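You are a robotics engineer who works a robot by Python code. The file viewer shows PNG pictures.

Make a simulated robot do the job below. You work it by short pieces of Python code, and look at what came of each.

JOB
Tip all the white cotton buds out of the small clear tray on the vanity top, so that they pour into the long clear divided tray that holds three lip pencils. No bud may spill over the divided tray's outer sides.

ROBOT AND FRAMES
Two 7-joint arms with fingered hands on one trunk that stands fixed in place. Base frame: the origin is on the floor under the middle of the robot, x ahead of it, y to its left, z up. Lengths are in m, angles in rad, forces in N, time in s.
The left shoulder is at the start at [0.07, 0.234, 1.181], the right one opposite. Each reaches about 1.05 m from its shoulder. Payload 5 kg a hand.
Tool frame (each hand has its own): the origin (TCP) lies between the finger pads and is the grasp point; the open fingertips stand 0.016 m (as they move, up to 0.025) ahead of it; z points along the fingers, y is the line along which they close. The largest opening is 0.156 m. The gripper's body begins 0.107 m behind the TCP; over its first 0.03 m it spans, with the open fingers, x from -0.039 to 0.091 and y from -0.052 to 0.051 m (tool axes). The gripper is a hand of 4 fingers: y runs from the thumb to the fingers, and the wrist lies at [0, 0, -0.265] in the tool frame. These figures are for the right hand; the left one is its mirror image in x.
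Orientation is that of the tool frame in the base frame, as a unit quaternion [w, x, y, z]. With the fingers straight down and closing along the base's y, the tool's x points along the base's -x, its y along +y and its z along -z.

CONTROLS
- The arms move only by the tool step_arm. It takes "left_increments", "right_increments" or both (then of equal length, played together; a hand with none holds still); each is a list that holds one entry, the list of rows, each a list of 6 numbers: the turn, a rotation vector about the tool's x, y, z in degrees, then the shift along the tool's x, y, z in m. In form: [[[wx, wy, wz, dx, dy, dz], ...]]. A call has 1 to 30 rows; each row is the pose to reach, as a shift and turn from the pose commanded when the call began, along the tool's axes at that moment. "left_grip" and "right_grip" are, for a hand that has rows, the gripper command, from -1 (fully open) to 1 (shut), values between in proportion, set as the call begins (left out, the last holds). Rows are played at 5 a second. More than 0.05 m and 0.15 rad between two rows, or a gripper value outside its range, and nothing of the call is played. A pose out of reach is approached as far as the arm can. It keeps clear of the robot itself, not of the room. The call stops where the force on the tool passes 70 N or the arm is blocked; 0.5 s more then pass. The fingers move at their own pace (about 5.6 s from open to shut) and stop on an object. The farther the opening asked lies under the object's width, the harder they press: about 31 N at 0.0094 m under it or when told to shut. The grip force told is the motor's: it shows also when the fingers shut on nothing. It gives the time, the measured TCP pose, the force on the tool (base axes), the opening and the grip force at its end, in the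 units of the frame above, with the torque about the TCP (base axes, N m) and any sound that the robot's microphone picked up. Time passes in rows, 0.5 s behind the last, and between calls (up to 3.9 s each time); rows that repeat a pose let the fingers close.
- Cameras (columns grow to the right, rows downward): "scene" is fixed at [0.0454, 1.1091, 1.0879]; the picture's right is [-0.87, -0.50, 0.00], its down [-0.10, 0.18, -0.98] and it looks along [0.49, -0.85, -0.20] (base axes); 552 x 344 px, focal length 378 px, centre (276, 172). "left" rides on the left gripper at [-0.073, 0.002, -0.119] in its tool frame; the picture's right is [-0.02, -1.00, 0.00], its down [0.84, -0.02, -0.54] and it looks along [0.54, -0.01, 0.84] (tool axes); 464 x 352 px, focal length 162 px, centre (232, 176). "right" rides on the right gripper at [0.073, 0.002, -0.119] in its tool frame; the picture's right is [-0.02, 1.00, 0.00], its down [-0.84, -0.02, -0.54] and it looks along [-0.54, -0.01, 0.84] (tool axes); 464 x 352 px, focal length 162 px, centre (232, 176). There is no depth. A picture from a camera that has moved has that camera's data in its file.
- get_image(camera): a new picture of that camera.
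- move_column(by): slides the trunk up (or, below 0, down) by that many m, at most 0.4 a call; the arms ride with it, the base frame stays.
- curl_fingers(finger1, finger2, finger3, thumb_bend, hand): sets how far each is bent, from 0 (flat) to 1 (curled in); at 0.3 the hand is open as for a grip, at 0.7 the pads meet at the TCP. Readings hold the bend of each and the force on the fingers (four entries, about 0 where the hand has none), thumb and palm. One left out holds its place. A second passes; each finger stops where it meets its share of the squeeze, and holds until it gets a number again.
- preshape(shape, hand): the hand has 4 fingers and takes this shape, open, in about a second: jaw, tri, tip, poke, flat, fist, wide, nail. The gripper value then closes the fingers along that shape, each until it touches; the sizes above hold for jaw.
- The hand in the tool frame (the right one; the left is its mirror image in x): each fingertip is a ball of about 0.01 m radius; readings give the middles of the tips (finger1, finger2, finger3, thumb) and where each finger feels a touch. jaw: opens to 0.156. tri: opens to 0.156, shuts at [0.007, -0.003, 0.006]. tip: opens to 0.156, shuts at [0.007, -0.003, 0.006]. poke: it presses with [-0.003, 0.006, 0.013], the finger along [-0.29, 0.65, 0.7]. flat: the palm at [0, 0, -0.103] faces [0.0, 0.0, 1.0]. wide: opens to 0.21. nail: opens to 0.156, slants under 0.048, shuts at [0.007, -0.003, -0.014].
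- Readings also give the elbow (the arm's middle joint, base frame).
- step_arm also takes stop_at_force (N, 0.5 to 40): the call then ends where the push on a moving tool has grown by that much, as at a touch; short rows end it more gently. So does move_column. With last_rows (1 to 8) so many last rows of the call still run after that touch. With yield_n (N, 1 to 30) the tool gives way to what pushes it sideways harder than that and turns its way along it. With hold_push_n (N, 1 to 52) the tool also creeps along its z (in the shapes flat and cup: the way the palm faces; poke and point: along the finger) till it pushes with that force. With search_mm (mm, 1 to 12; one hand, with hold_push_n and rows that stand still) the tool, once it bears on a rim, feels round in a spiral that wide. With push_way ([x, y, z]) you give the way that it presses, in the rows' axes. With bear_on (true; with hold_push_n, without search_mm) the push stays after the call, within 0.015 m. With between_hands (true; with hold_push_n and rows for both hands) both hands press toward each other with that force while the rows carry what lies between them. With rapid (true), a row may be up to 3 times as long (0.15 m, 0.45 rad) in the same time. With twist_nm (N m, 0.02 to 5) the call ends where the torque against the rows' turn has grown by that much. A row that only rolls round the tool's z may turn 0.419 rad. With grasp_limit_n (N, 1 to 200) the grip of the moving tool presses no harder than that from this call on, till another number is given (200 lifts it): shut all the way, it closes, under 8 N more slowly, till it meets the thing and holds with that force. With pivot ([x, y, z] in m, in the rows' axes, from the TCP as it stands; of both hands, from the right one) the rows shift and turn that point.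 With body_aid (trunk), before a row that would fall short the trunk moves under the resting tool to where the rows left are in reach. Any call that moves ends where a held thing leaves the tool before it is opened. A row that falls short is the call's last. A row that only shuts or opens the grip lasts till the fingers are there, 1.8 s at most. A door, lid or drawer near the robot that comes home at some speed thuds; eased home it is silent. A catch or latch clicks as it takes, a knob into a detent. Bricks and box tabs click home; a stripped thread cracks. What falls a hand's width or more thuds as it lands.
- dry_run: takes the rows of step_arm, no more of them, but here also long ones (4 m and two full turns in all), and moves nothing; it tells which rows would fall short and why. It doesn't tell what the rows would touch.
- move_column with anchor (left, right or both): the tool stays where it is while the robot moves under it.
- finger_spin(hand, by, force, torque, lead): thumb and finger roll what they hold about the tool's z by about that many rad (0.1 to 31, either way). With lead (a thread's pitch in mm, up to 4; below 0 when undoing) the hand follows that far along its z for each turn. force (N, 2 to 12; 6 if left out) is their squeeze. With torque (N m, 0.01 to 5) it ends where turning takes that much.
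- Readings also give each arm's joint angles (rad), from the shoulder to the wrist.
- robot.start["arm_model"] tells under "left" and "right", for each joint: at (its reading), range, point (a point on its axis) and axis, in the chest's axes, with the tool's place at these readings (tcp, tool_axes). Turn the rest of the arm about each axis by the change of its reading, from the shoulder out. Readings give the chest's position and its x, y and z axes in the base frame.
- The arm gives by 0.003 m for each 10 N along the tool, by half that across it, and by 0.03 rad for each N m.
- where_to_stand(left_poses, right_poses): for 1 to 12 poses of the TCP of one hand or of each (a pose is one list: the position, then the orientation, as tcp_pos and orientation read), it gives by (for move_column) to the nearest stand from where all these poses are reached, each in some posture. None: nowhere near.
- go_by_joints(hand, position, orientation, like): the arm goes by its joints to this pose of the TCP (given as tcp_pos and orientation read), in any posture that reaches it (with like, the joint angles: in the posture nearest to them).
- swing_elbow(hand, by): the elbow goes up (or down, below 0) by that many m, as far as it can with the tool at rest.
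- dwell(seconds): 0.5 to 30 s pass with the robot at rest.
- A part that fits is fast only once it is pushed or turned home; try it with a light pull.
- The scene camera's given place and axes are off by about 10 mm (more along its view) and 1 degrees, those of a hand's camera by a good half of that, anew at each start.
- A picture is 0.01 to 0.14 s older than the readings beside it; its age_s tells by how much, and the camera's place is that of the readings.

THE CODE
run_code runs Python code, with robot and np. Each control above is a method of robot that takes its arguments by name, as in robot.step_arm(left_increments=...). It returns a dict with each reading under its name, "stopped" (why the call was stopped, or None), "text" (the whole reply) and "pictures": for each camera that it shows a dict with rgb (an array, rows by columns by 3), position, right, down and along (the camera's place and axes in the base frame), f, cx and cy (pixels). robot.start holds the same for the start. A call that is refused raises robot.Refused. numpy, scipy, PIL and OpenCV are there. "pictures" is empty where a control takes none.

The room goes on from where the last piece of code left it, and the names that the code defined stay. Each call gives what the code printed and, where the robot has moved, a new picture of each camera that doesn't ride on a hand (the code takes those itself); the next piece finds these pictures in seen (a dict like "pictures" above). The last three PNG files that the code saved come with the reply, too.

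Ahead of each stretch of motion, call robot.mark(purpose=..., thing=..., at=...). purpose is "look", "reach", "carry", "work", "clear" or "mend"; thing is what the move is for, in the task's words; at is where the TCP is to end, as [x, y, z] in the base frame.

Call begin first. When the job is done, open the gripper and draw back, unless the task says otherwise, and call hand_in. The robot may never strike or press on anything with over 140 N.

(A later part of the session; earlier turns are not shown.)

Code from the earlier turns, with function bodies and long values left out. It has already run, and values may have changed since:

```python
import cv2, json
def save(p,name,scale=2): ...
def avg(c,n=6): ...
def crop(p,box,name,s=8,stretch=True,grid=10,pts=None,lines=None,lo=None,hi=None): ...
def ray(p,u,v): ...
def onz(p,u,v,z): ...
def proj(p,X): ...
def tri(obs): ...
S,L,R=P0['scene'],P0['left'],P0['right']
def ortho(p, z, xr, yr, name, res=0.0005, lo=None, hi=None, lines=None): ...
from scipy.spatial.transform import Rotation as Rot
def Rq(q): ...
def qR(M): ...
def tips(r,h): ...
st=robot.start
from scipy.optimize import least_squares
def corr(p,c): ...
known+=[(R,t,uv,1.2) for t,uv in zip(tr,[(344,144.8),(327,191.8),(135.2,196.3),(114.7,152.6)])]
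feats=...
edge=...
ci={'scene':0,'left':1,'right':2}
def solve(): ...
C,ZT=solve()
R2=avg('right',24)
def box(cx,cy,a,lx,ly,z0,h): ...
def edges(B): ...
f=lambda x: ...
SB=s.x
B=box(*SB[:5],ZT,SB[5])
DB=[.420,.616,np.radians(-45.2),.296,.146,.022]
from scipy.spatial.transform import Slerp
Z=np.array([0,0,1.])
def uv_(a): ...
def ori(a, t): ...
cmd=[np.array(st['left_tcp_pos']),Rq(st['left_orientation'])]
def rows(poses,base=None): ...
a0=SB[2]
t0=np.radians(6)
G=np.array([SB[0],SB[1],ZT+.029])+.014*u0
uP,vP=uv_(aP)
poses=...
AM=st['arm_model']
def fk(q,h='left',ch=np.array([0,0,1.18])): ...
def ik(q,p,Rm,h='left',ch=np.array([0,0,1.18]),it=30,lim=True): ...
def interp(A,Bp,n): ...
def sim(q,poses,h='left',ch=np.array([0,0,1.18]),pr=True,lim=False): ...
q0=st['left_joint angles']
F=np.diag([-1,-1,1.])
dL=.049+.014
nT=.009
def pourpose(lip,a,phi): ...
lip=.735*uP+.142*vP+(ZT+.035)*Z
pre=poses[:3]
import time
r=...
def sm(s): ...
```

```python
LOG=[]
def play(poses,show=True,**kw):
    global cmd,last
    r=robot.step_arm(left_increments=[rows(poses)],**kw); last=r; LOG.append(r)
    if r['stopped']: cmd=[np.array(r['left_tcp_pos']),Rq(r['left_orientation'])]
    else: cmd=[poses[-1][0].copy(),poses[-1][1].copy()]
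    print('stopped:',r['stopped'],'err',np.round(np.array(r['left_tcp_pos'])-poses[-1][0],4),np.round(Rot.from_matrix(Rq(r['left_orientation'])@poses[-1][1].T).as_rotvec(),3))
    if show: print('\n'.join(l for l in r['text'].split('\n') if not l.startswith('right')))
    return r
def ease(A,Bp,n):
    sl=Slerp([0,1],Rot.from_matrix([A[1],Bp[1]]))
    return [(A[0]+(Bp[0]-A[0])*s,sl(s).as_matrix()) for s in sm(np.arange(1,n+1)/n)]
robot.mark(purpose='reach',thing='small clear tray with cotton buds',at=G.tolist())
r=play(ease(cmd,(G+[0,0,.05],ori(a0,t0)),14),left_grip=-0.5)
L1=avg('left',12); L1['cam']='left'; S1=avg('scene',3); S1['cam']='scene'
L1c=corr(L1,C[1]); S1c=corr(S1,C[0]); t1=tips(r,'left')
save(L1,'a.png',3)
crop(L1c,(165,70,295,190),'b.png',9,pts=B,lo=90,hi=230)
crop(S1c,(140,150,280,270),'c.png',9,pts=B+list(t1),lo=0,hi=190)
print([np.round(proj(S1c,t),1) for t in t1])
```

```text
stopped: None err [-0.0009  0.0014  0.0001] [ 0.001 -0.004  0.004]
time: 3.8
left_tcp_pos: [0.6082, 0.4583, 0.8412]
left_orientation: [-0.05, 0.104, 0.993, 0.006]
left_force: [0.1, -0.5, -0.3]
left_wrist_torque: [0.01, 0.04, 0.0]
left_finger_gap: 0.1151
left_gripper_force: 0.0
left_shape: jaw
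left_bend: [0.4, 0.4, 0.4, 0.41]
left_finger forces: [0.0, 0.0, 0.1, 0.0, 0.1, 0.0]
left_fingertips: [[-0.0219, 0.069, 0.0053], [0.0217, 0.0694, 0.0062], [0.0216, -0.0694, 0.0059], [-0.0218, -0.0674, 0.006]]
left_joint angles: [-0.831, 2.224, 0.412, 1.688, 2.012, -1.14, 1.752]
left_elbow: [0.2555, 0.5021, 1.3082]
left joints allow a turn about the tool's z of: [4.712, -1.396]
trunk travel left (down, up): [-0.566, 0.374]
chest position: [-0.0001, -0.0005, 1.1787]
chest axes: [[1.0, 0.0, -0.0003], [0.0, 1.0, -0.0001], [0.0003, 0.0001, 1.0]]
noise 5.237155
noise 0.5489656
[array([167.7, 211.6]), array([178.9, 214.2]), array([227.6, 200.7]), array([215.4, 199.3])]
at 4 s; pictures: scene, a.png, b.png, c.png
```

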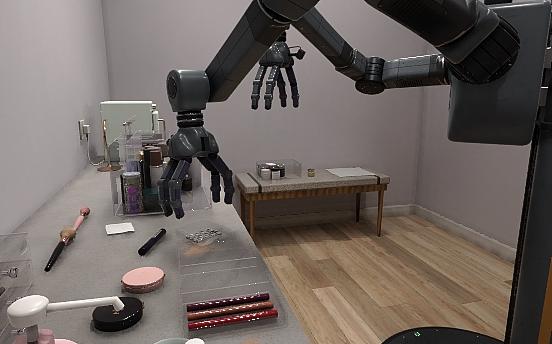

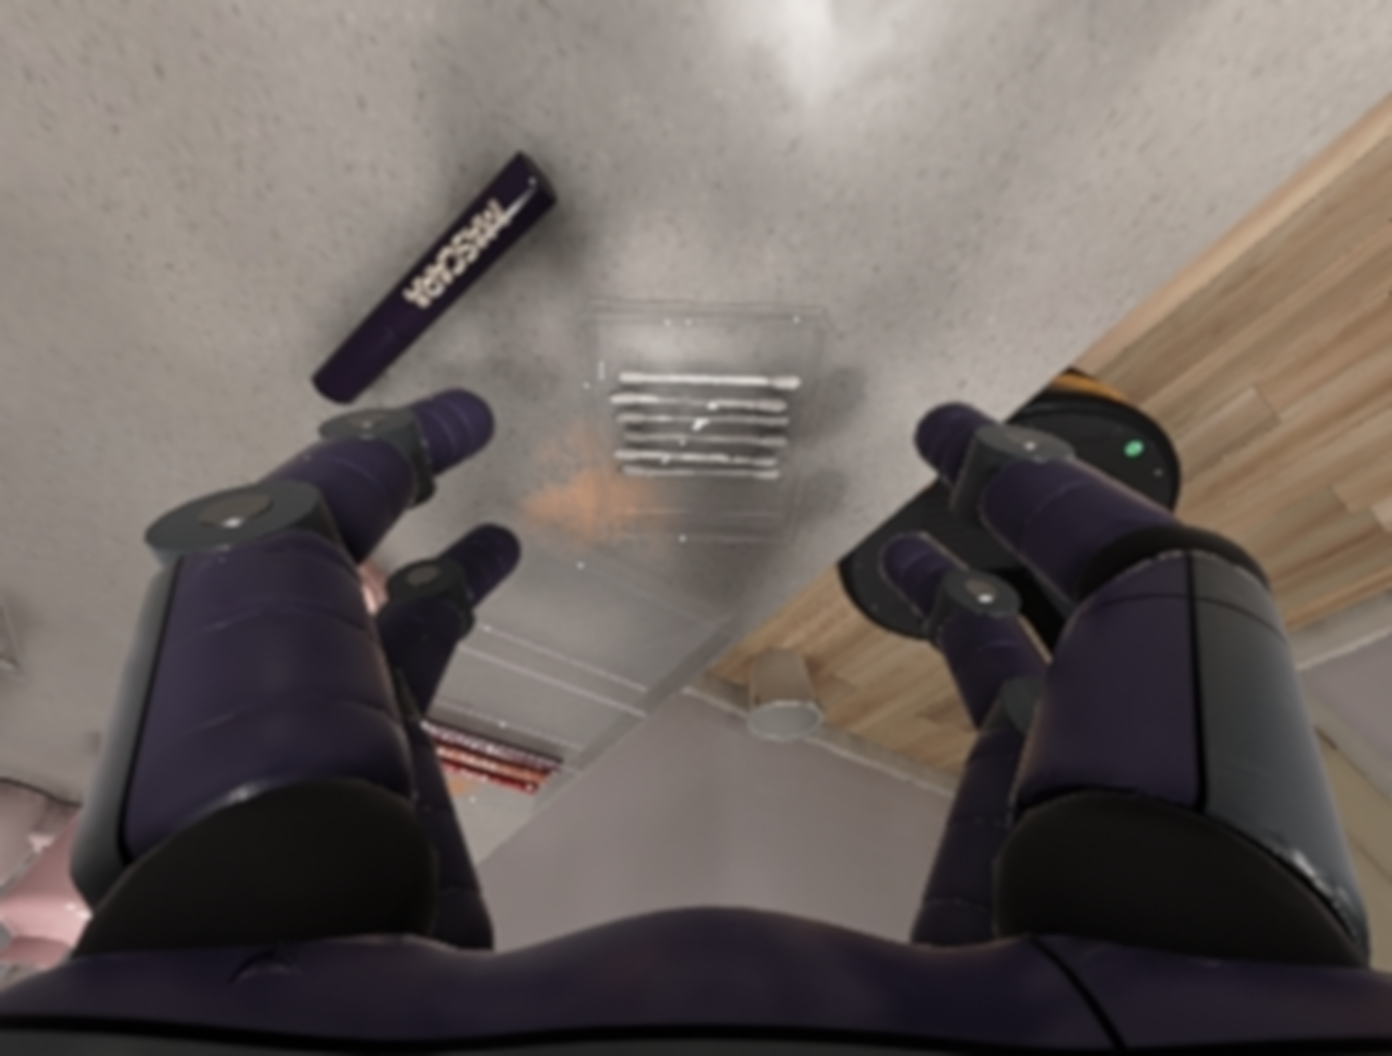

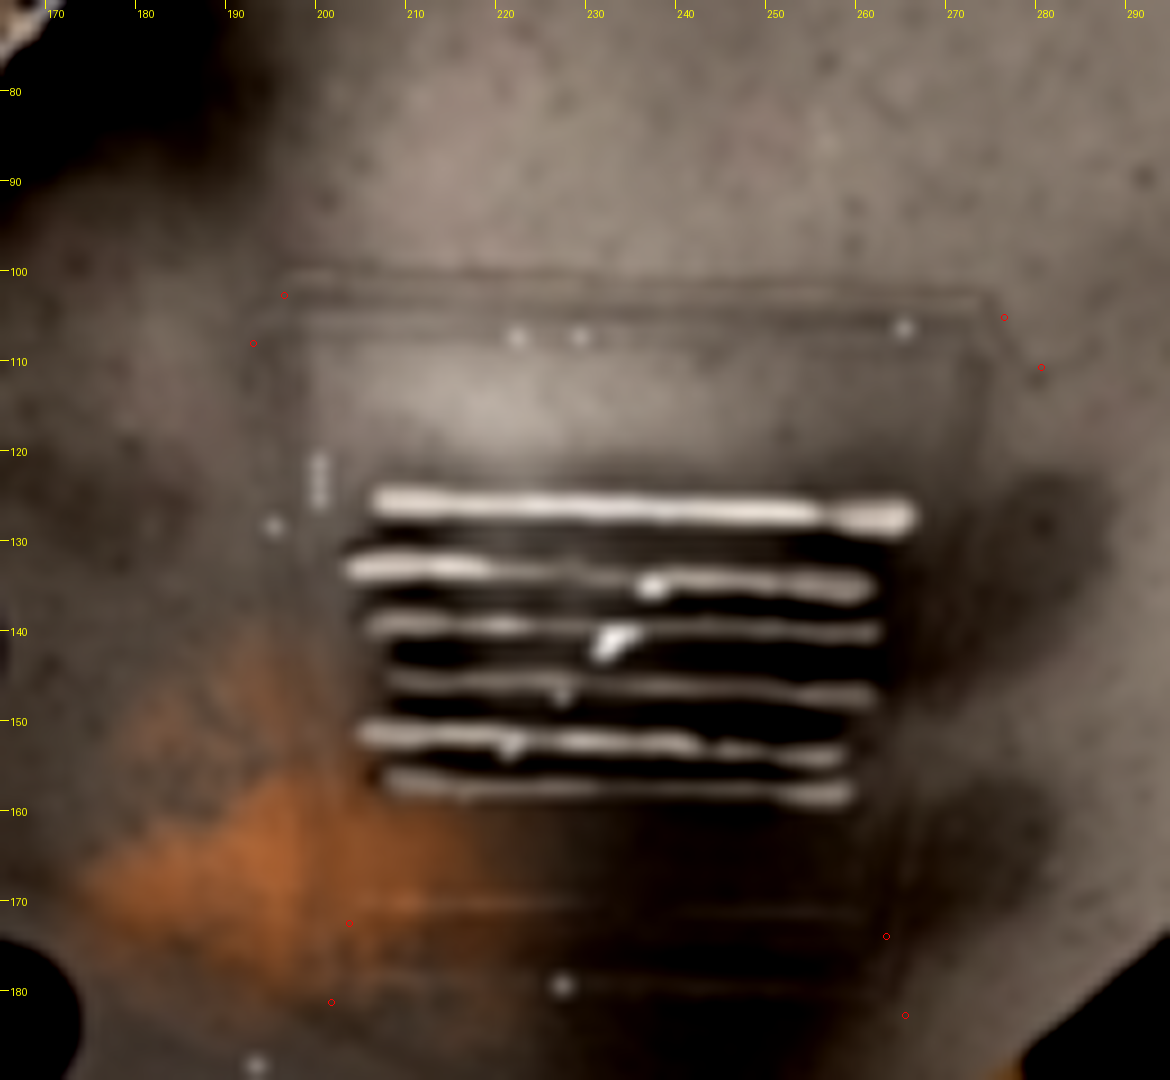

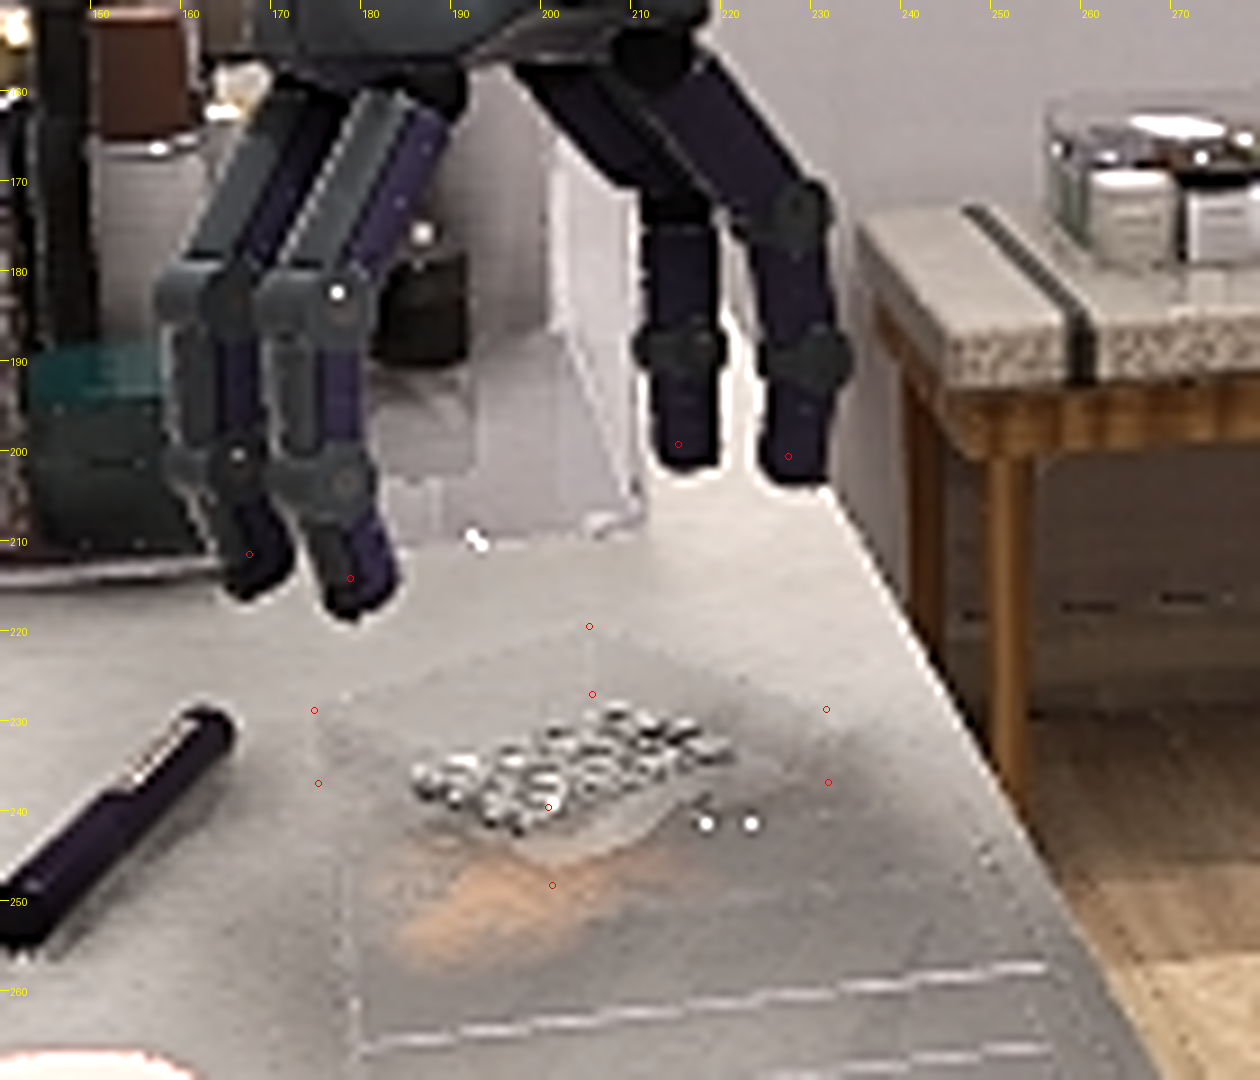

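```python
known+=[(S1,t,uv,0.8) for t,uv in zip(t1,[(168.3,211.3),(179.8,213.7),(228.3,200.2),(216.1,198.8)])]
feats['b1s']=(feats['b1s'][0]+[(L1,259.3,158)],.005); feats['b2s']=(feats['b2s'][0]+[(L1,207.8,156.6)],.005)
feats['b6r']=([(R,376.5,103),(L1,266.5,127.3)],.005); feats['b6l']=([(R,404.6,109.3),(L1,206.5,125.5)],.005)
feats['b5r']=([(R,381,98.6),(L1,262,135.3)],.005); feats['b5l']=([(R,409.5,105.3),(L1,203.6,133)],.005)
feats['pen1']=([(R,391.7,137),(S,163,231),(L1,180,59.5)],.008); feats['pen2']=([(R,454.5,114),(S,141.5,252.5),(L1,110,130.5)],.008)
edge+=[(L1,295,173.5),(L1,160,287)]
C,ZT=solve()
Sc,Lc,Rc,L1c=[corr(p,C[ci[p['cam']]]) for p in (S,L,R2,L1)]
obs=[(Rc,0,395,63.5),(Rc,1,365.5,114),(Rc,2,399,121),(Rc,7,443,74),(Rc,6,406,122.5),(Sc,5,205.5,219.5),(Sc,6,175.3,228.8),(Sc,4,232,229),(Sc,0,232,238),(Lc,0,293,32.5),
 (L1c,2,196.3,99.3),(L1c,1,275.7,102),(L1c,6,192.3,105),(L1c,5,279.8,108),(L1c,4,265,181),(L1c,7,201.5,178.8)]
s=least_squares(f_:=lambda x:np.concatenate([proj(p,box(*x[:5],ZT,x[5])[i])-[u,v] for p,i,u,v in obs]),SB); print(s.x,np.round(s.fun,1)); SB=s.x
B=box(*SB[:5],ZT,SB[5]); B2=box(*DB[:5],ZT,DB[5])
def hp(p,sig=3,g=7):
    q=dict(p); a=p['f32'].mean(2); a=a-cv2.GaussianBlur(a,(0,0),sig); q['f32']=np.repeat((128+g*a)[...,None],3,2); return q
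crop(hp(L1c),(135,90,295,270),'a.png',6,pts=B+B2,stretch=False)
crop(hp(Sc),(165,210,260,280),'b.png',12,pts=B+B2,stretch=False)
crop(hp(Rc),(350,0,464,150),'c.png',7,pts=B+B2,stretch=False)
```

```text
cost 13.299522756124315 146 z 0.7595979213608541 0.00122580031107229 edge [0.78172219 0.64035088]
[[-0.0037  0.0087  0.0005  0.0069 -0.0043 -0.006 ]
 [ 0.0008 -0.0063 -0.0041 -0.0024  0.0001 -0.0017]
 [ 0.001  -0.0119  0.0034  0.0021 -0.0023  0.0105]]
dl [0.4139 0.7187 0.7685]
dr [0.3209 0.6259 0.7673]
rl [0.3798 0.7539 0.7682]
rr [0.285  0.6617 0.7675]
pink [0.5447 0.6861 0.7746]
b1s [0.5697 0.4303 0.765 ]
b2s [0.5835 0.4998 0.7653]
pen1 [0.6933 0.4948 0.7674]
pen2 [0.6416 0.6064 0.7675]
b6r [0.6115 0.4186 0.7647]
b6l [0.6269 0.489  0.7651]
b5r [0.6024 0.4246 0.7647]
b5l [0.6184 0.4952 0.7652]
[-0.3  0.7  0.   1.  -0.6 -0.5  0.1 -0.9 -0.6 -0.6  0.  -0.3  0.1 -1.7
  0.5  0.5 -0.6  1.7  0.4  0.2 -0.2 -0.3 -0.2 -0.  -0.  -0.2  0.3  0.1
  0.6 -0.1 -0.3  0.5 -0.6  0.1  0.5 -0.9 -0.3 -1.1 -0.4  0.7 -0.5  1.1
  0.   0.4  0.1  0.   0.  -0.4 -0.1 -0.1  0.4 -0.5 -0.  -0.3 -0.2 -0.2
 -0.1 -0.1  0.3  0.3 -0.2 -0.5  0.5 -0.1 -0.1 -0.   0.2 -0.2 -0.1  0.1
  0.3  0.   0.3  0.  -0.  -0.1 -0.  -0.1 -0.1 -0.   0.1  0.1  0.   0.
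 -0.5  0.1 -0.1 -0.   0.3 -0.1  0.2 -0.5  0.2  0.1 -0.2 -0.1  0.6 -0.1
  0.8  0.3  2.3 -0.   0.   0.4  0.4 -0.3 -0.1 -1.4  0.2 -0.4 -0.1 -0.2
  1.  -0.1  0.1 -0.1  0.  -0.1  0.   0.  -0.4 -0.  -0.2  0.2  0.2 -0.3
  0.1 -0.2  0.1 -0.1 -0.4 -0.1 -0.2  0.3  0.8 -0.2 -0.   0.3 -0.7 -0.2
 -0.3 -0.6 -0.2  0.   1.2  0.5]
[ 0.59721706  0.46045491 -0.21354686  0.09940224  0.08939757  0.0201595 ] [-0.2  0.9 -0.4 -0.1 -0.8 -0.2 -0.3 -0.3 -0.4  0.5 -0.1  0.2 -0.4  0.2
 -0.1 -0.1  0.1 -1.   0.   0.2 -0.3  0.5  0.1  0.5  0.1 -0.1 -0.1 -0.1
 -0.4  0.3 -0.3  0.7]
at 4 s; pictures: a.png, b.png, c.png
```

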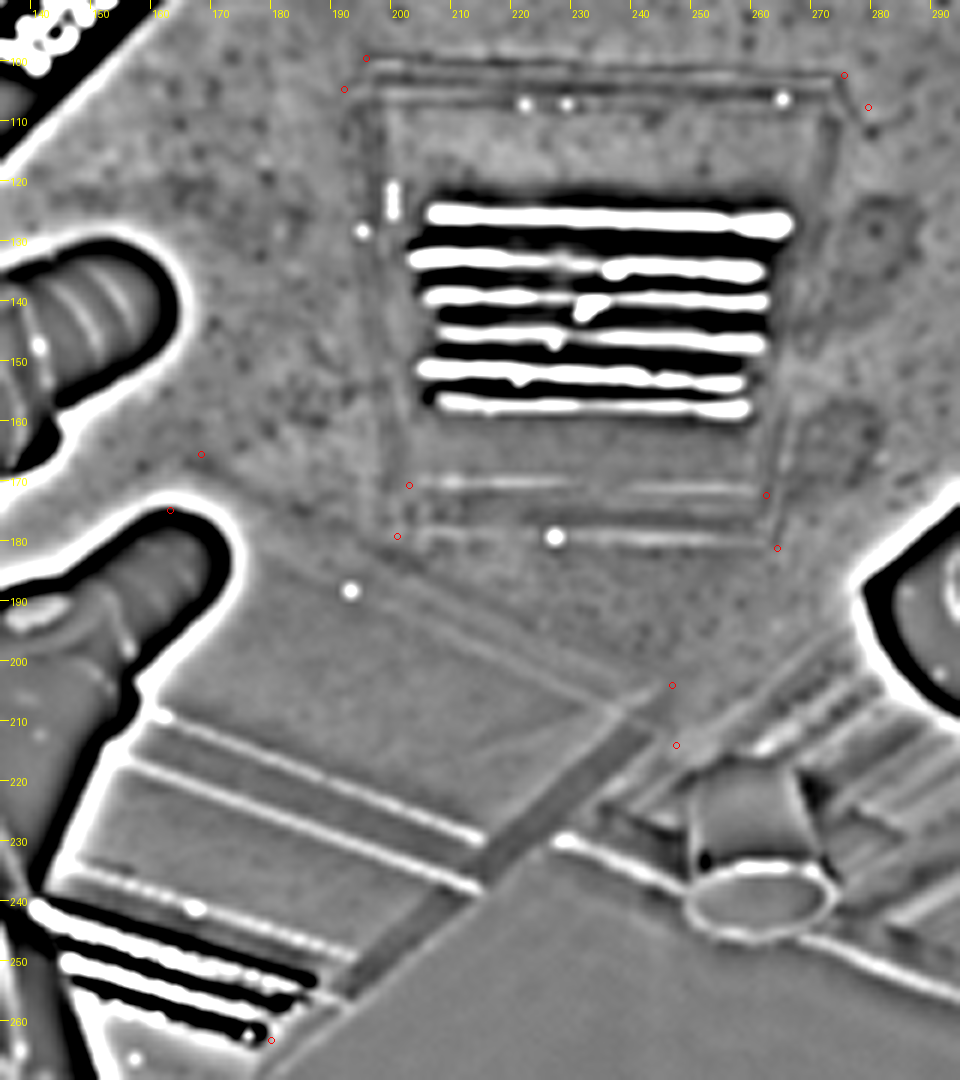

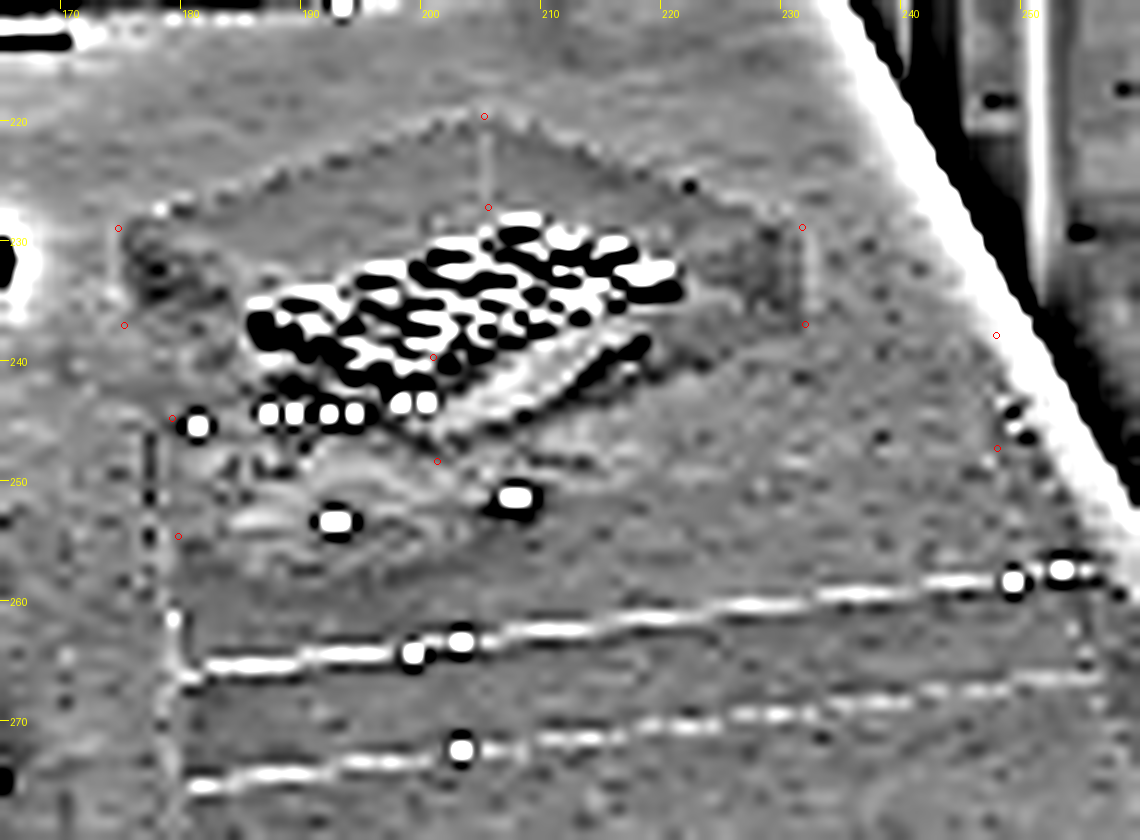

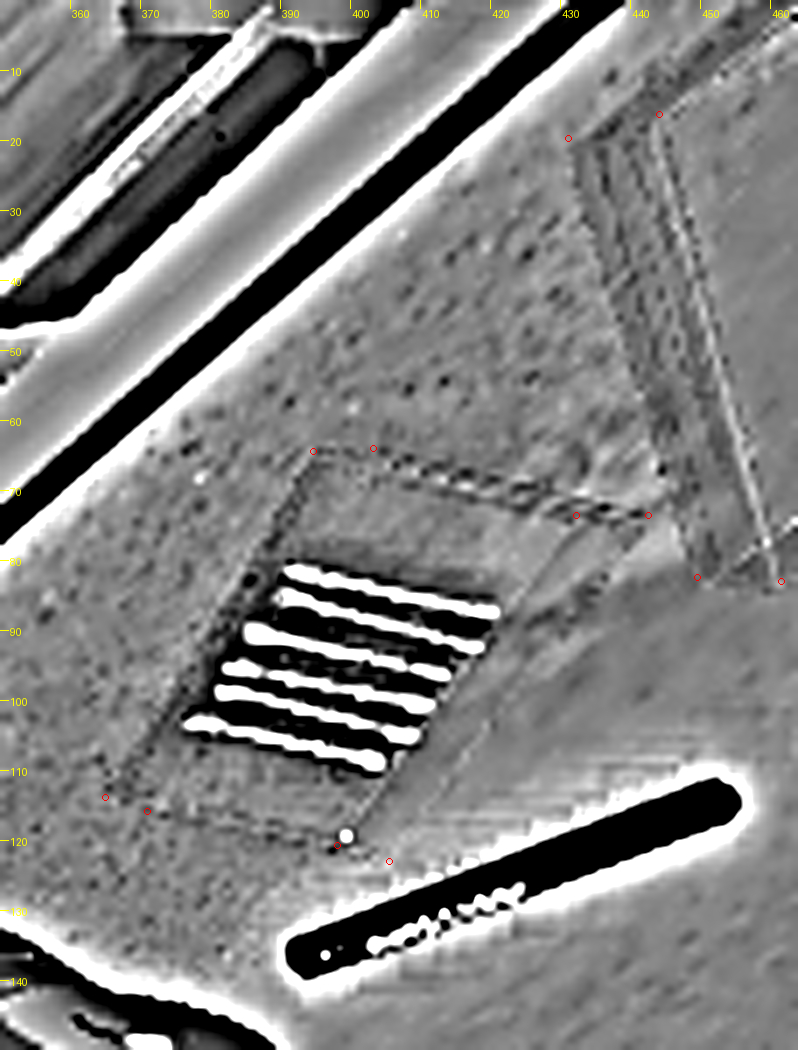

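```python
a0=SB[2]; u0,v0=uv_(a0); t0=np.radians(5.5)
G=np.array([SB[0],SB[1],0.7792])+.015*u0
robot.mark(purpose='reach',thing='small clear tray with cotton buds',at=G.tolist())
r=play(ease(cmd,(G+[0.0005,-0.0007,0],ori(a0,t0)),7))
L2=avg('left',8); L2['cam']='left'; S2=avg('scene',2); S2['cam']='scene'
crop(corr(L2,C[1]),(110,70,350,240),'a.png',5,pts=B,lo=30,hi=220)
crop(corr(S2,C[0]),(140,180,280,290),'b.png',9,pts=B+list(tips(r,'left')),lo=0,hi=190)
print(tips(r,'left'))
```

```text
stopped: None err [-0.0001  0.0001  0.0002] [0.004 0.002 0.007]
time: 5.4
left_tcp_pos: [0.6123, 0.4567, 0.7794]
left_orientation: [-0.049, 0.103, 0.993, 0.007]
left_force: [-0.2, 0.1, 0.5]
left_wrist_torque: [0.07, -0.06, 0.02]
left_finger_gap: 0.1151
left_gripper_force: 0.0
left_shape: jaw
left_bend: [0.4, 0.4, 0.4, 0.41]
left_finger forces: [1.1, 0.0, 0.0, 0.0, 0.0, 0.0]
left_fingertips: [[-0.0219, 0.069, 0.0053], [0.0217, 0.0694, 0.0062], [0.0216, -0.0694, 0.0059], [-0.0218, -0.0674, 0.006]]
left_touch: [[-0.0279, 0.0736, 0.0173], -, -, -]
left_joint angles: [-0.983, 2.26, 0.433, 1.634, 1.995, -1.031, 1.756]
left_elbow: [0.2803, 0.4965, 1.2866]
left joints allow a turn about the tool's z of: [4.712, -1.396]
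trunk travel left (down, up): [-0.566, 0.374]
chest position: [-0.0003, -0.0006, 1.1788]
chest axes: [[1.0, 0.0, -0.0001], [0.0, 1.0, -0.0001], [0.0001, 0.0001, 1.0]]
noise 6.742345
noise 0.40874007
[[0.64729556 0.51988639 0.77222429]
 [0.60482685 0.52919623 0.77563984]
 [0.57643973 0.39332992 0.77539946]
 [0.61911072 0.38643371 0.77101774]]
at 5 s; pictures: scene, a.png, b.png
```

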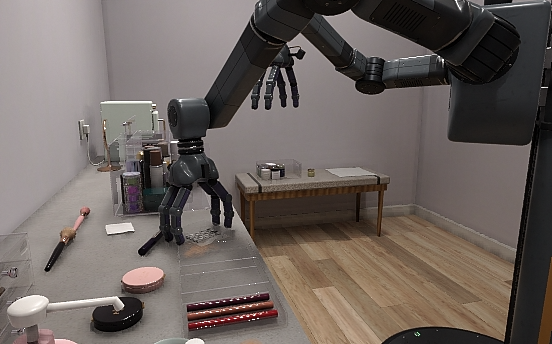

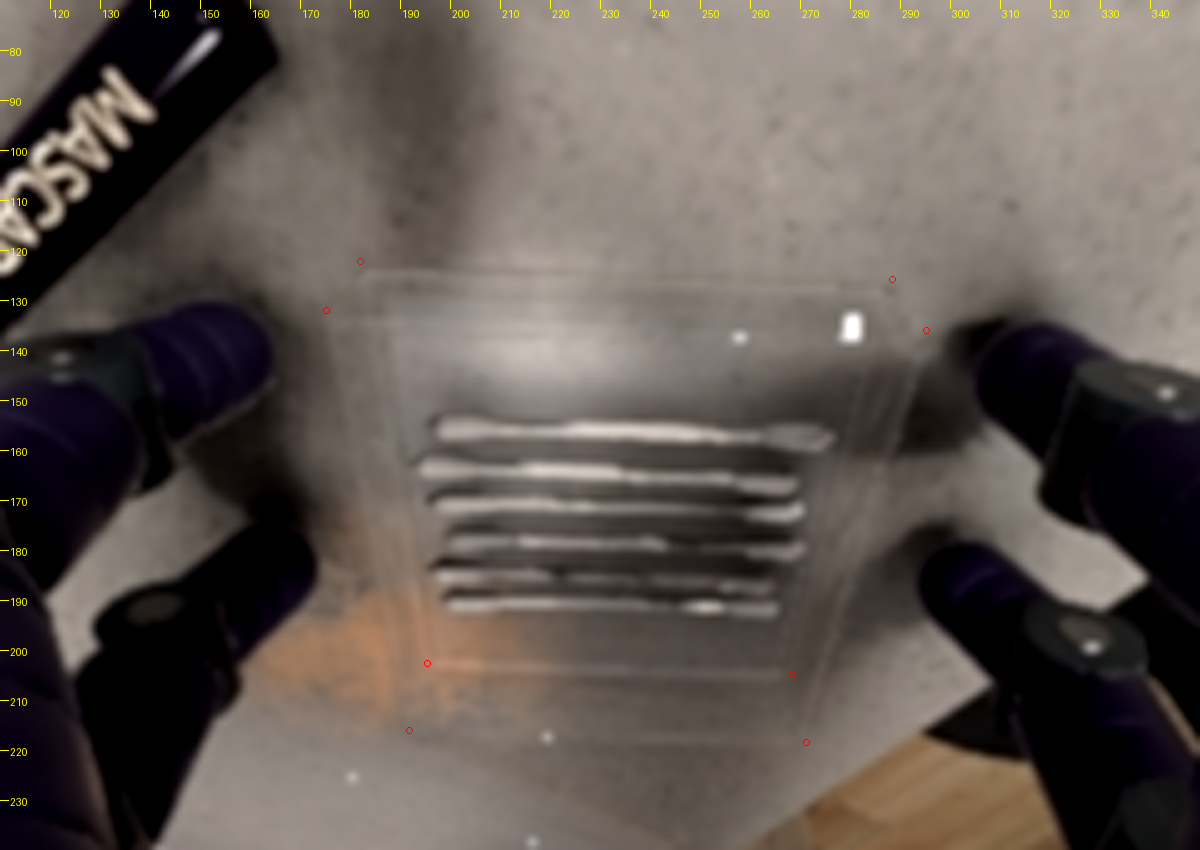

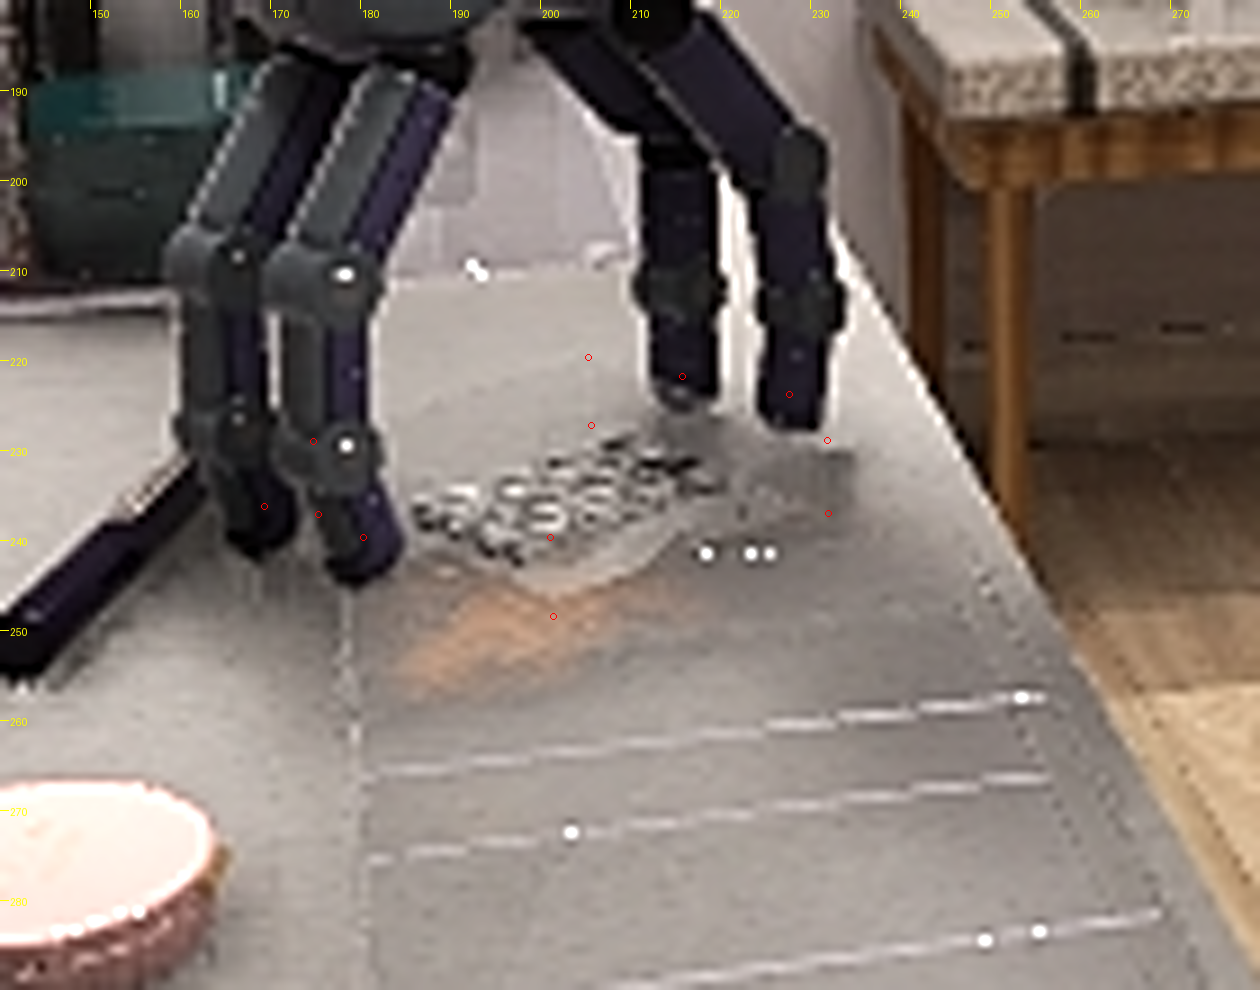

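```python
T=(cmd[0]+[0,0,.0006],cmd[1])
r=play([T]*4,left_grip=1.0,grasp_limit_n=12)
L3=avg('left',8); L3['cam']='left'; S3=avg('scene',2); S3['cam']='scene'
crop(corr(L3,C[1]),(110,70,350,240),'a.png',5,pts=B,lo=30,hi=220)
crop(corr(S3,C[0]),(140,180,280,290),'b.png',9,pts=B+list(tips(r,'left')),lo=0,hi=190)
print(tips(r,'left'))
```

```text
stopped: None err [-0.0006  0.0015 -0.0001] [0.004 0.002 0.007]
time: 8.0
left_tcp_pos: [0.6118, 0.4581, 0.7797]
left_orientation: [-0.049, 0.103, 0.993, 0.007]
left_force: [0.2, 0.8, 0.8]
left_mean force: [-0.09, -0.05, 0.58]
left_wrist_torque: [0.05, -0.01, 0.03]
left_finger_gap: 0.0852
left_gripper_force: 12.2
left_shape: jaw
left_bend: [0.49, 0.49, 0.48, 0.48]
left_finger forces: [10.7, 10.0, 10.3, 0.0, 9.9, 0.0]
left_fingertips: [[-0.022, 0.0508, 0.0059], [0.0222, 0.0515, 0.0063], [0.0214, -0.053, 0.0048], [-0.0226, -0.0528, 0.0062]]
left_touch: [[-0.0218, 0.0444, 0.0073], [0.022, 0.0449, 0.0064], [0.0221, -0.0461, 0.006], [-0.0226, -0.0457, 0.0058]]
left_joint angles: [-0.979, 2.257, 0.431, 1.635, 1.993, -1.031, 1.754]
left_elbow: [0.2804, 0.4968, 1.2896]
left joints allow a turn about the tool's z of: [4.712, -1.396]
trunk travel left (down, up): [-0.566, 0.374]
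chest position: [-0.0002, -0.0004, 1.1787]
chest axes: [[1.0, 0.0, -0.0002], [0.0, 1.0, -0.0002], [0.0002, 0.0002, 1.0]]
noise 5.246575
noise 0.41020057
[[0.6430966  0.50346869 0.77184798]
 [0.60015313 0.51318255 0.77582153]
 [0.57960908 0.4107128  0.7768368 ]
 [0.62236993 0.40196378 0.77109529]]
at 8 s; pictures: scene, a.png, b.png
```

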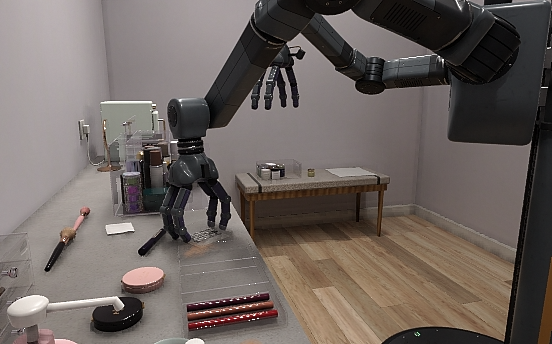

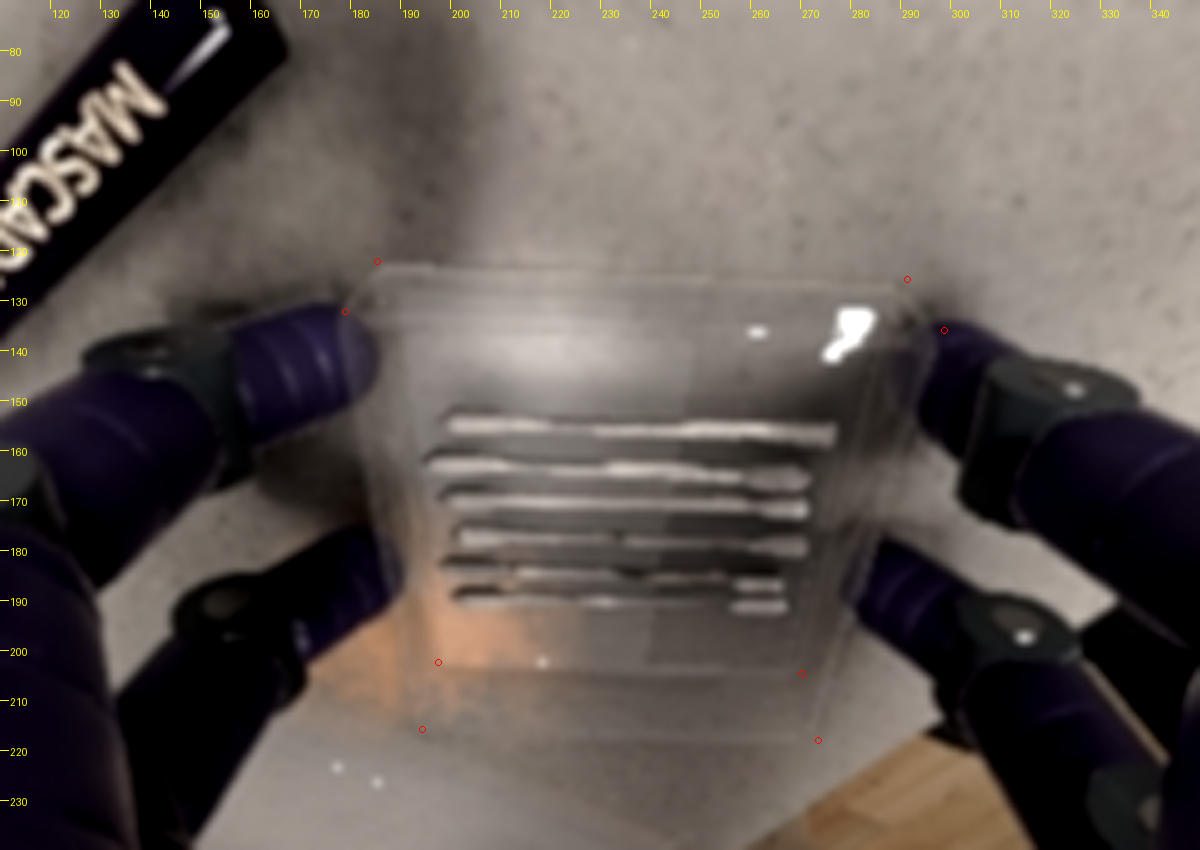

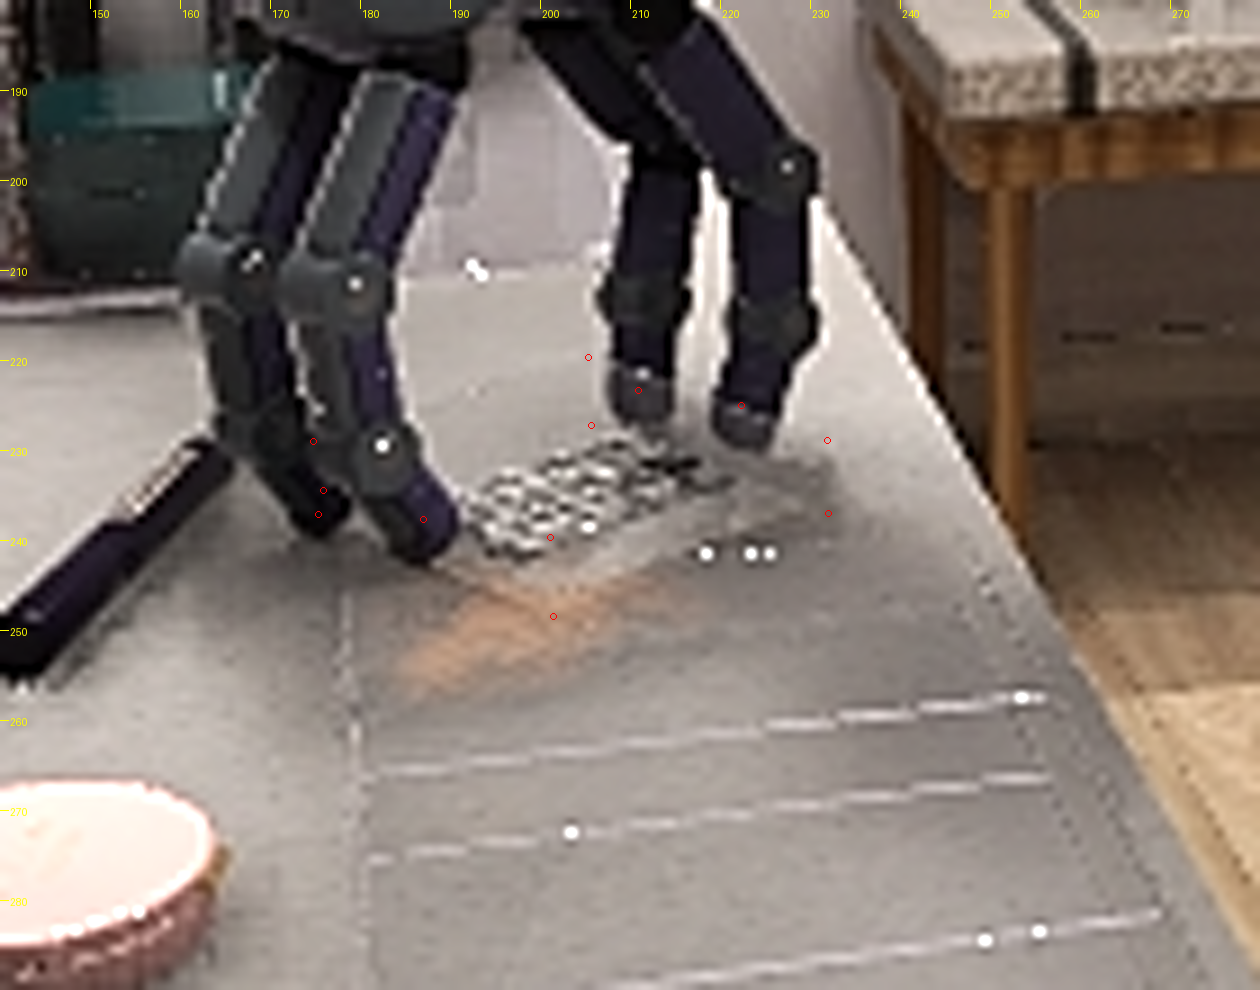

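```python
Gc=[cmd[0].copy(),cmd[1].copy()]; qG=r['left_joint angles']; ZT=0.760
dL=.0647; nT=0.0
d1=[onz(Lc,203,47,ZT+.01),onz(Lc,243,95.5,ZT+.01)]; d2=[onz(Lc,178,82.5,ZT+.01),onz(Lc,212,116.5,ZT+.01)]
print('dividers v',np.round([q@vP for q in d1+d2],4),'corners',[np.round([onz(Lc,*w,ZT)@uP,onz(Lc,*w,ZT)@vP],3) for w in [(273.5,66.8),(233.5,7.3),(196.5,146),(158,111)]])
print('L1 dividers',[round(onz(L1c,*w,ZT+h)@vP,4) for w,h in [((162,209.5),.003),((214,229.5),.003),((157,217),.022),((214,238),.022),((149,235),.003),((193,249.5),.003)]], 'front',onz(L1c,220,223,ZT)@uP,onz(L1c,220,233,ZT+.022)@uP)
HP=[]
for x in (-.022,.022):
    for sg in (-1,1):
        ch_=np.array([[x,sg*.052,.006],[x,sg*.068,-.012],[x,sg*.078,-.05],[x,sg*.038,-.11]])
        for i in range(3):
            for s in np.linspace(0,1,8): HP.append([*(ch_[i]+(ch_[i+1]-ch_[i])*s),.0125])
for x in (-.042,.042):
    for y in np.linspace(-.056,.056,9):
        for z in np.linspace(-.165,-.103,7): HP.append([x,y,z,0])
for z in np.linspace(-.28,-.19,6): HP.append([0,0,z,.05])
HP=np.array(HP)
TB=(np.array(box(*SB[:5],ZT,.0202))-np.array(r['left_tcp_pos']))@Rq(r['left_orientation'])
TP=np.array([[*(a+(b-a)*s),0] for a,b in edges(TB) for s in np.linspace(0,1,25)])
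U0,U1=.660,.808
envb=[((.640,-1,.6),(1.2,1,ZT)),((.605,.04,.66),(.64,.22,.73))]+[((U0,v-.002,ZT),(U1,v+.002,ZT+.022)) for v in (-.005,.093,.193,.291)]+[((u-.002,-.007,ZT),(u+.002,.293,ZT+.022)) for u in (U0+.001,U1-.001)]
def clear(T,PP):
    W=PP[:,:3]@T[1].T+T[0]; W=np.stack([W@uP,W@vP,W[:,2]],1)
    return min((np.linalg.norm(np.maximum(np.maximum(np.array(a)-W,W-np.array(b)),0),axis=1)-PP[:,3]).min() for a,b in envb)
for ul in (.745,.73):
  for yw in (15,30,45):
    out=[]
    for f in (90,100,105,110,115,120,130):
        for h in np.arange(.01,.12,.002):
            T=pourpose(ul*uP+.14*vP+(ZT+h)*Z,np.radians(yw),f)
            if clear(T,HP)>.007 and clear(T,TP)>.007: break
        out.append(round(h,3))
    print(ul,yw,np.array(out))
```

```text
dividers v [0.0931 0.0923 0.1947 0.1927] corners [array([ 0.661, -0.006]), array([ 0.808, -0.006]), array([0.657, 0.299]), array([0.802, 0.297])]
L1 dividers [np.float64(0.091), np.float64(0.0907), np.float64(0.0891), np.float64(0.0895), np.float64(0.1904), np.float64(0.1921)] front 0.6690059292556474 0.6675748436416679
0.745 15 [0.03  0.028 0.03  0.04  0.052 0.066 0.094]
0.745 30 [0.03  0.03  0.03  0.03  0.042 0.054 0.074]
0.745 45 [0.03  0.03  0.03  0.03  0.03  0.036 0.054]
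0.73 15 [0.03  0.028 0.028 0.036 0.046 0.058 0.082]
0.73 30 [0.03  0.03  0.03  0.03  0.03  0.038 0.056]
0.73 45 [0.03  0.03  0.03  0.03  0.03  0.03  0.044]
at 8 s; pictures: none, as the robot has not moved
```

```python
def liph(f): return np.interp(f,[0,60,90,110,120,130],[.065,.048,.033,.032,.042,.055])
def lipp(f): return .74*uP+.14*vP+(ZT+liph(f))*Z
up=(Gc[0]+[0,0,.05],Gc[1])
for yf in (20,28,36,44):
  for (f0,f1) in [(10,95),(20,95),(30,95),(40,95),(50,95)]:
    yawf=lambda f:np.radians(-12+(yf+12)*sm((f-f0)/(f1-f0)))
    phis=[0,20,30,40,48,56,64,72,80,90,105,120]
    ps=[up]+[pourpose(lipp(f),yawf(f),f) for f in phis+phis[-2::-1]]+[up,Gc]
    print(yf,f0,f1,robot.dry_run(left_increments=[rows(ps)])['text'].split('\n')[0][:150])
    qs=np.array(sim(qG,ps[:13],pr=False,lim=True)); print('   j5',np.round(qs[1:,4],1),'\n   j6',np.round(qs[1:,5],1),'\n   j7',np.round(qs[1:,6],1))
```

```text
20 10 95 every row is in reach
   j5 [1.8 1.9 2.  2.  2.  2.2 2.2 2.3 2.2 2.1 2.  1.8] 
   j6 [-1.2 -0.7 -0.5 -0.2  0.1  0.3  0.6  0.8  1.   1.3  1.6  1.9] 
   j7 [1.5 1.4 1.4 1.4 1.5 1.4 1.3 1.2 1.2 1.1 1.1 1.1]
20 20 95 every row is in reach
   j5 [1.8 1.9 2.  2.1 2.1 2.2 2.2 2.2 2.2 2.1 1.9 1.8] 
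   j6 [-1.2 -0.7 -0.5 -0.3 -0.1  0.2  0.4  0.6  0.9  1.2  1.5  1.8] 
   j7 [1.5 1.4 1.3 1.3 1.3 1.2 1.2 1.1 1.1 1.1 1.1 1.1]
20 30 95 every row is in reach
   j5 [1.8 1.9 2.  2.1 2.2 2.2 2.2 2.2 2.1 2.  1.8 1.8] 
   j6 [-1.2 -0.7 -0.5 -0.3 -0.2 -0.   0.2  0.4  0.7  1.   1.4  1.8] 
   j7 [1.5 1.4 1.3 1.1 1.1 1.  1.  1.  1.  1.  1.1 1.1]
20 40 95 every row is in reach
   j5 [1.8 1.9 2.  2.2 2.3 2.4 2.4 2.4 2.2 1.8 1.6 1.7] 
   j6 [-1.2 -0.7 -0.5 -0.4 -0.3 -0.2 -0.   0.1  0.3  0.4  1.   1.8] 
   j7 [1.5 1.4 1.3 1.1 0.9 0.8 0.7 0.6 0.6 0.7 1.  1.1]
20 50 95 left hand would fall short: row 24, 25, 26 (row 24: joint 2, 7 at its end (1 is at the shoulder); short by 0.018 m and 0.384 rad; another posture of t
   j5 [1.8 1.9 2.  2.2 2.3 2.4 2.5 2.5 2.5 1.8 1.6 1.7] 
   j6 [-1.2 -0.7 -0.5 -0.4 -0.3 -0.3 -0.2 -0.1  0.1  0.3  1.   1.8] 
   j7 [1.5 1.4 1.3 1.1 0.8 0.6 0.5 0.4 0.3 0.7 1.  1.1]
28 10 95 every row is in reach
   j5 [1.8 1.9 2.  1.9 2.1 2.3 2.4 2.5 2.5 2.4 2.2 1.9] 
   j6 [-1.2 -0.7 -0.5 -0.1  0.2  0.5  0.7  0.9  1.1  1.4  1.7  1.9] 
   j7 [1.5 1.4 1.4 1.5 1.6 1.4 1.3 1.2 1.2 1.1 1.1 1. ]
28 20 95 every row is in reach
   j5 [1.8 1.9 2.  2.1 2.1 2.2 2.4 2.4 2.4 2.3 2.1 1.9] 
   j6 [-1.2 -0.7 -0.5 -0.2  0.   0.3  0.6  0.8  1.   1.3  1.6  1.9] 
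   j7 [1.5 1.4 1.3 1.3 1.4 1.3 1.2 1.1 1.1 1.  1.  1. ]
28 30 95 every row is in reach
   j5 [1.8 1.9 2.  2.1 2.2 2.2 2.3 2.4 2.4 2.3 2.1 1.9] 
   j6 [-1.2 -0.7 -0.5 -0.3 -0.1  0.1  0.4  0.6  0.9  1.2  1.6  1.9] 
   j7 [1.5 1.4 1.3 1.2 1.1 1.1 1.1 1.  1.  1.  1.  1. ]
28 40 95 every row is in reach
   j5 [1.8 1.9 2.  2.2 2.3 2.3 2.4 2.4 2.3 2.2 1.9 1.9] 
   j6 [-1.2 -0.7 -0.5 -0.4 -0.3 -0.1  0.1  0.4  0.7  1.   1.4  1.9] 
   j7 [1.5 1.4 1.3 1.1 0.9 0.8 0.8 0.8 0.8 0.8 0.9 1. ]
28 50 95 every row is in reach
   j5 [1.8 1.9 2.  2.2 2.3 2.4 2.5 2.5 2.4 2.1 1.8 1.9] 
   j6 [-1.2 -0.7 -0.5 -0.4 -0.3 -0.3 -0.1  0.1  0.3  0.5  1.2  1.9] 
   j7 [1.5 1.4 1.3 1.1 0.8 0.6 0.5 0.5 0.4 0.4 0.9 1. ]
36 10 95 every row is in reach
   j5 [1.8 1.9 2.  1.9 2.2 2.4 2.6 2.7 2.7 2.6 2.3 2. ] 
   j6 [-1.2 -0.7 -0.5 -0.1  0.3  0.6  0.8  1.   1.3  1.5  1.8  1.9] 
   j7 [1.5 1.4 1.5 1.7 1.6 1.5 1.4 1.3 1.2 1.1 1.  0.9]
36 20 95 every row is in reach
   j5 [1.8 1.9 2.  2.  2.1 2.3 2.5 2.6 2.6 2.6 2.3 2. ] 
   j6 [-1.2 -0.7 -0.5 -0.2  0.1  0.4  0.7  0.9  1.2  1.4  1.7  1.9] 
   j7 [1.5 1.4 1.3 1.4 1.5 1.4 1.3 1.1 1.1 1.  0.9 0.9]
36 30 95 every row is in reach
   j5 [1.8 1.9 2.  2.1 2.2 2.3 2.4 2.5 2.6 2.5 2.2 2. ] 
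   j6 [-1.2 -0.7 -0.5 -0.3 -0.1  0.2  0.5  0.8  1.1  1.4  1.7  1.9] 
   j7 [1.5 1.4 1.3 1.2 1.2 1.2 1.1 1.  0.9 0.9 0.9 0.9]
36 40 95 every row is in reach
   j5 [1.8 1.9 2.  2.2 2.3 2.3 2.4 2.5 2.5 2.4 2.2 2. ] 
   j6 [-1.2 -0.7 -0.5 -0.4 -0.3 -0.1  0.2  0.5  0.9  1.2  1.6  1.9] 
   j7 [1.5 1.4 1.3 1.1 0.9 0.9 0.9 0.8 0.8 0.8 0.9 0.9]
36 50 95 every row is in reach
   j5 [1.8 1.9 2.  2.2 2.3 2.4 2.5 2.5 2.5 2.3 2.  2. ] 
   j6 [-1.2 -0.7 -0.5 -0.4 -0.3 -0.3 -0.1  0.2  0.6  1.   1.4  2. ] 
   j7 [1.5 1.4 1.3 1.1 0.8 0.6 0.6 0.5 0.5 0.6 0.8 0.9]
44 10 95 left hand would fall short: row 11, 12, 13, 14, 15 (row 11: the arm would meet the robot's body; short by 0.011 m and 0.192 rad; another posture of th
   j5 [1.8 1.9 2.  1.9 2.3 2.5 2.8 2.9 2.9 2.7 2.4 2.1] 
   j6 [-1.2 -0.7 -0.4  0.   0.4  0.7  0.9  1.1  1.3  1.5  1.8  2. ] 
   j7 [1.5 1.5 1.5 1.8 1.7 1.5 1.4 1.2 1.  0.9 0.9 0.8]
44 20 95 every row is in reach
   j5 [1.8 1.9 2.  2.  2.1 2.4 2.7 2.8 2.9 2.8 2.4 2.1] 
   j6 [-1.2 -0.7 -0.5 -0.2  0.2  0.5  0.8  1.   1.3  1.6  1.8  2. ] 
   j7 [1.5 1.4 1.4 1.4 1.5 1.4 1.3 1.2 1.1 1.  0.9 0.8]
44 30 95 every row is in reach
   j5 [1.8 1.9 2.  2.1 2.1 2.3 2.6 2.7 2.8 2.7 2.4 2.1] 
   j6 [-1.2 -0.7 -0.5 -0.3 -0.1  0.3  0.6  0.9  1.2  1.5  1.8  2. ] 
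   j7 [1.5 1.4 1.3 1.2 1.2 1.2 1.1 1.  0.9 0.9 0.8 0.8]
44 40 95 every row is in reach
   j5 [1.8 1.9 2.  2.2 2.3 2.3 2.5 2.6 2.7 2.6 2.3 2.1] 
   j6 [-1.2 -0.7 -0.5 -0.4 -0.3 -0.   0.3  0.7  1.   1.4  1.8  2. ] 
   j7 [1.5 1.4 1.3 1.1 0.9 0.9 0.9 0.8 0.8 0.8 0.8 0.8]
44 50 95 every row is in reach
   j5 [1.8 1.9 2.  2.2 2.3 2.4 2.5 2.5 2.6 2.5 2.3 2.2] 
   j6 [-1.2 -0.7 -0.5 -0.4 -0.3 -0.3 -0.   0.3  0.8  1.3  1.7  2. ] 
   j7 [1.5 1.4 1.3 1.1 0.8 0.7 0.6 0.6 0.6 0.6 0.7 0.8]
at 8 s; pictures: scene
```

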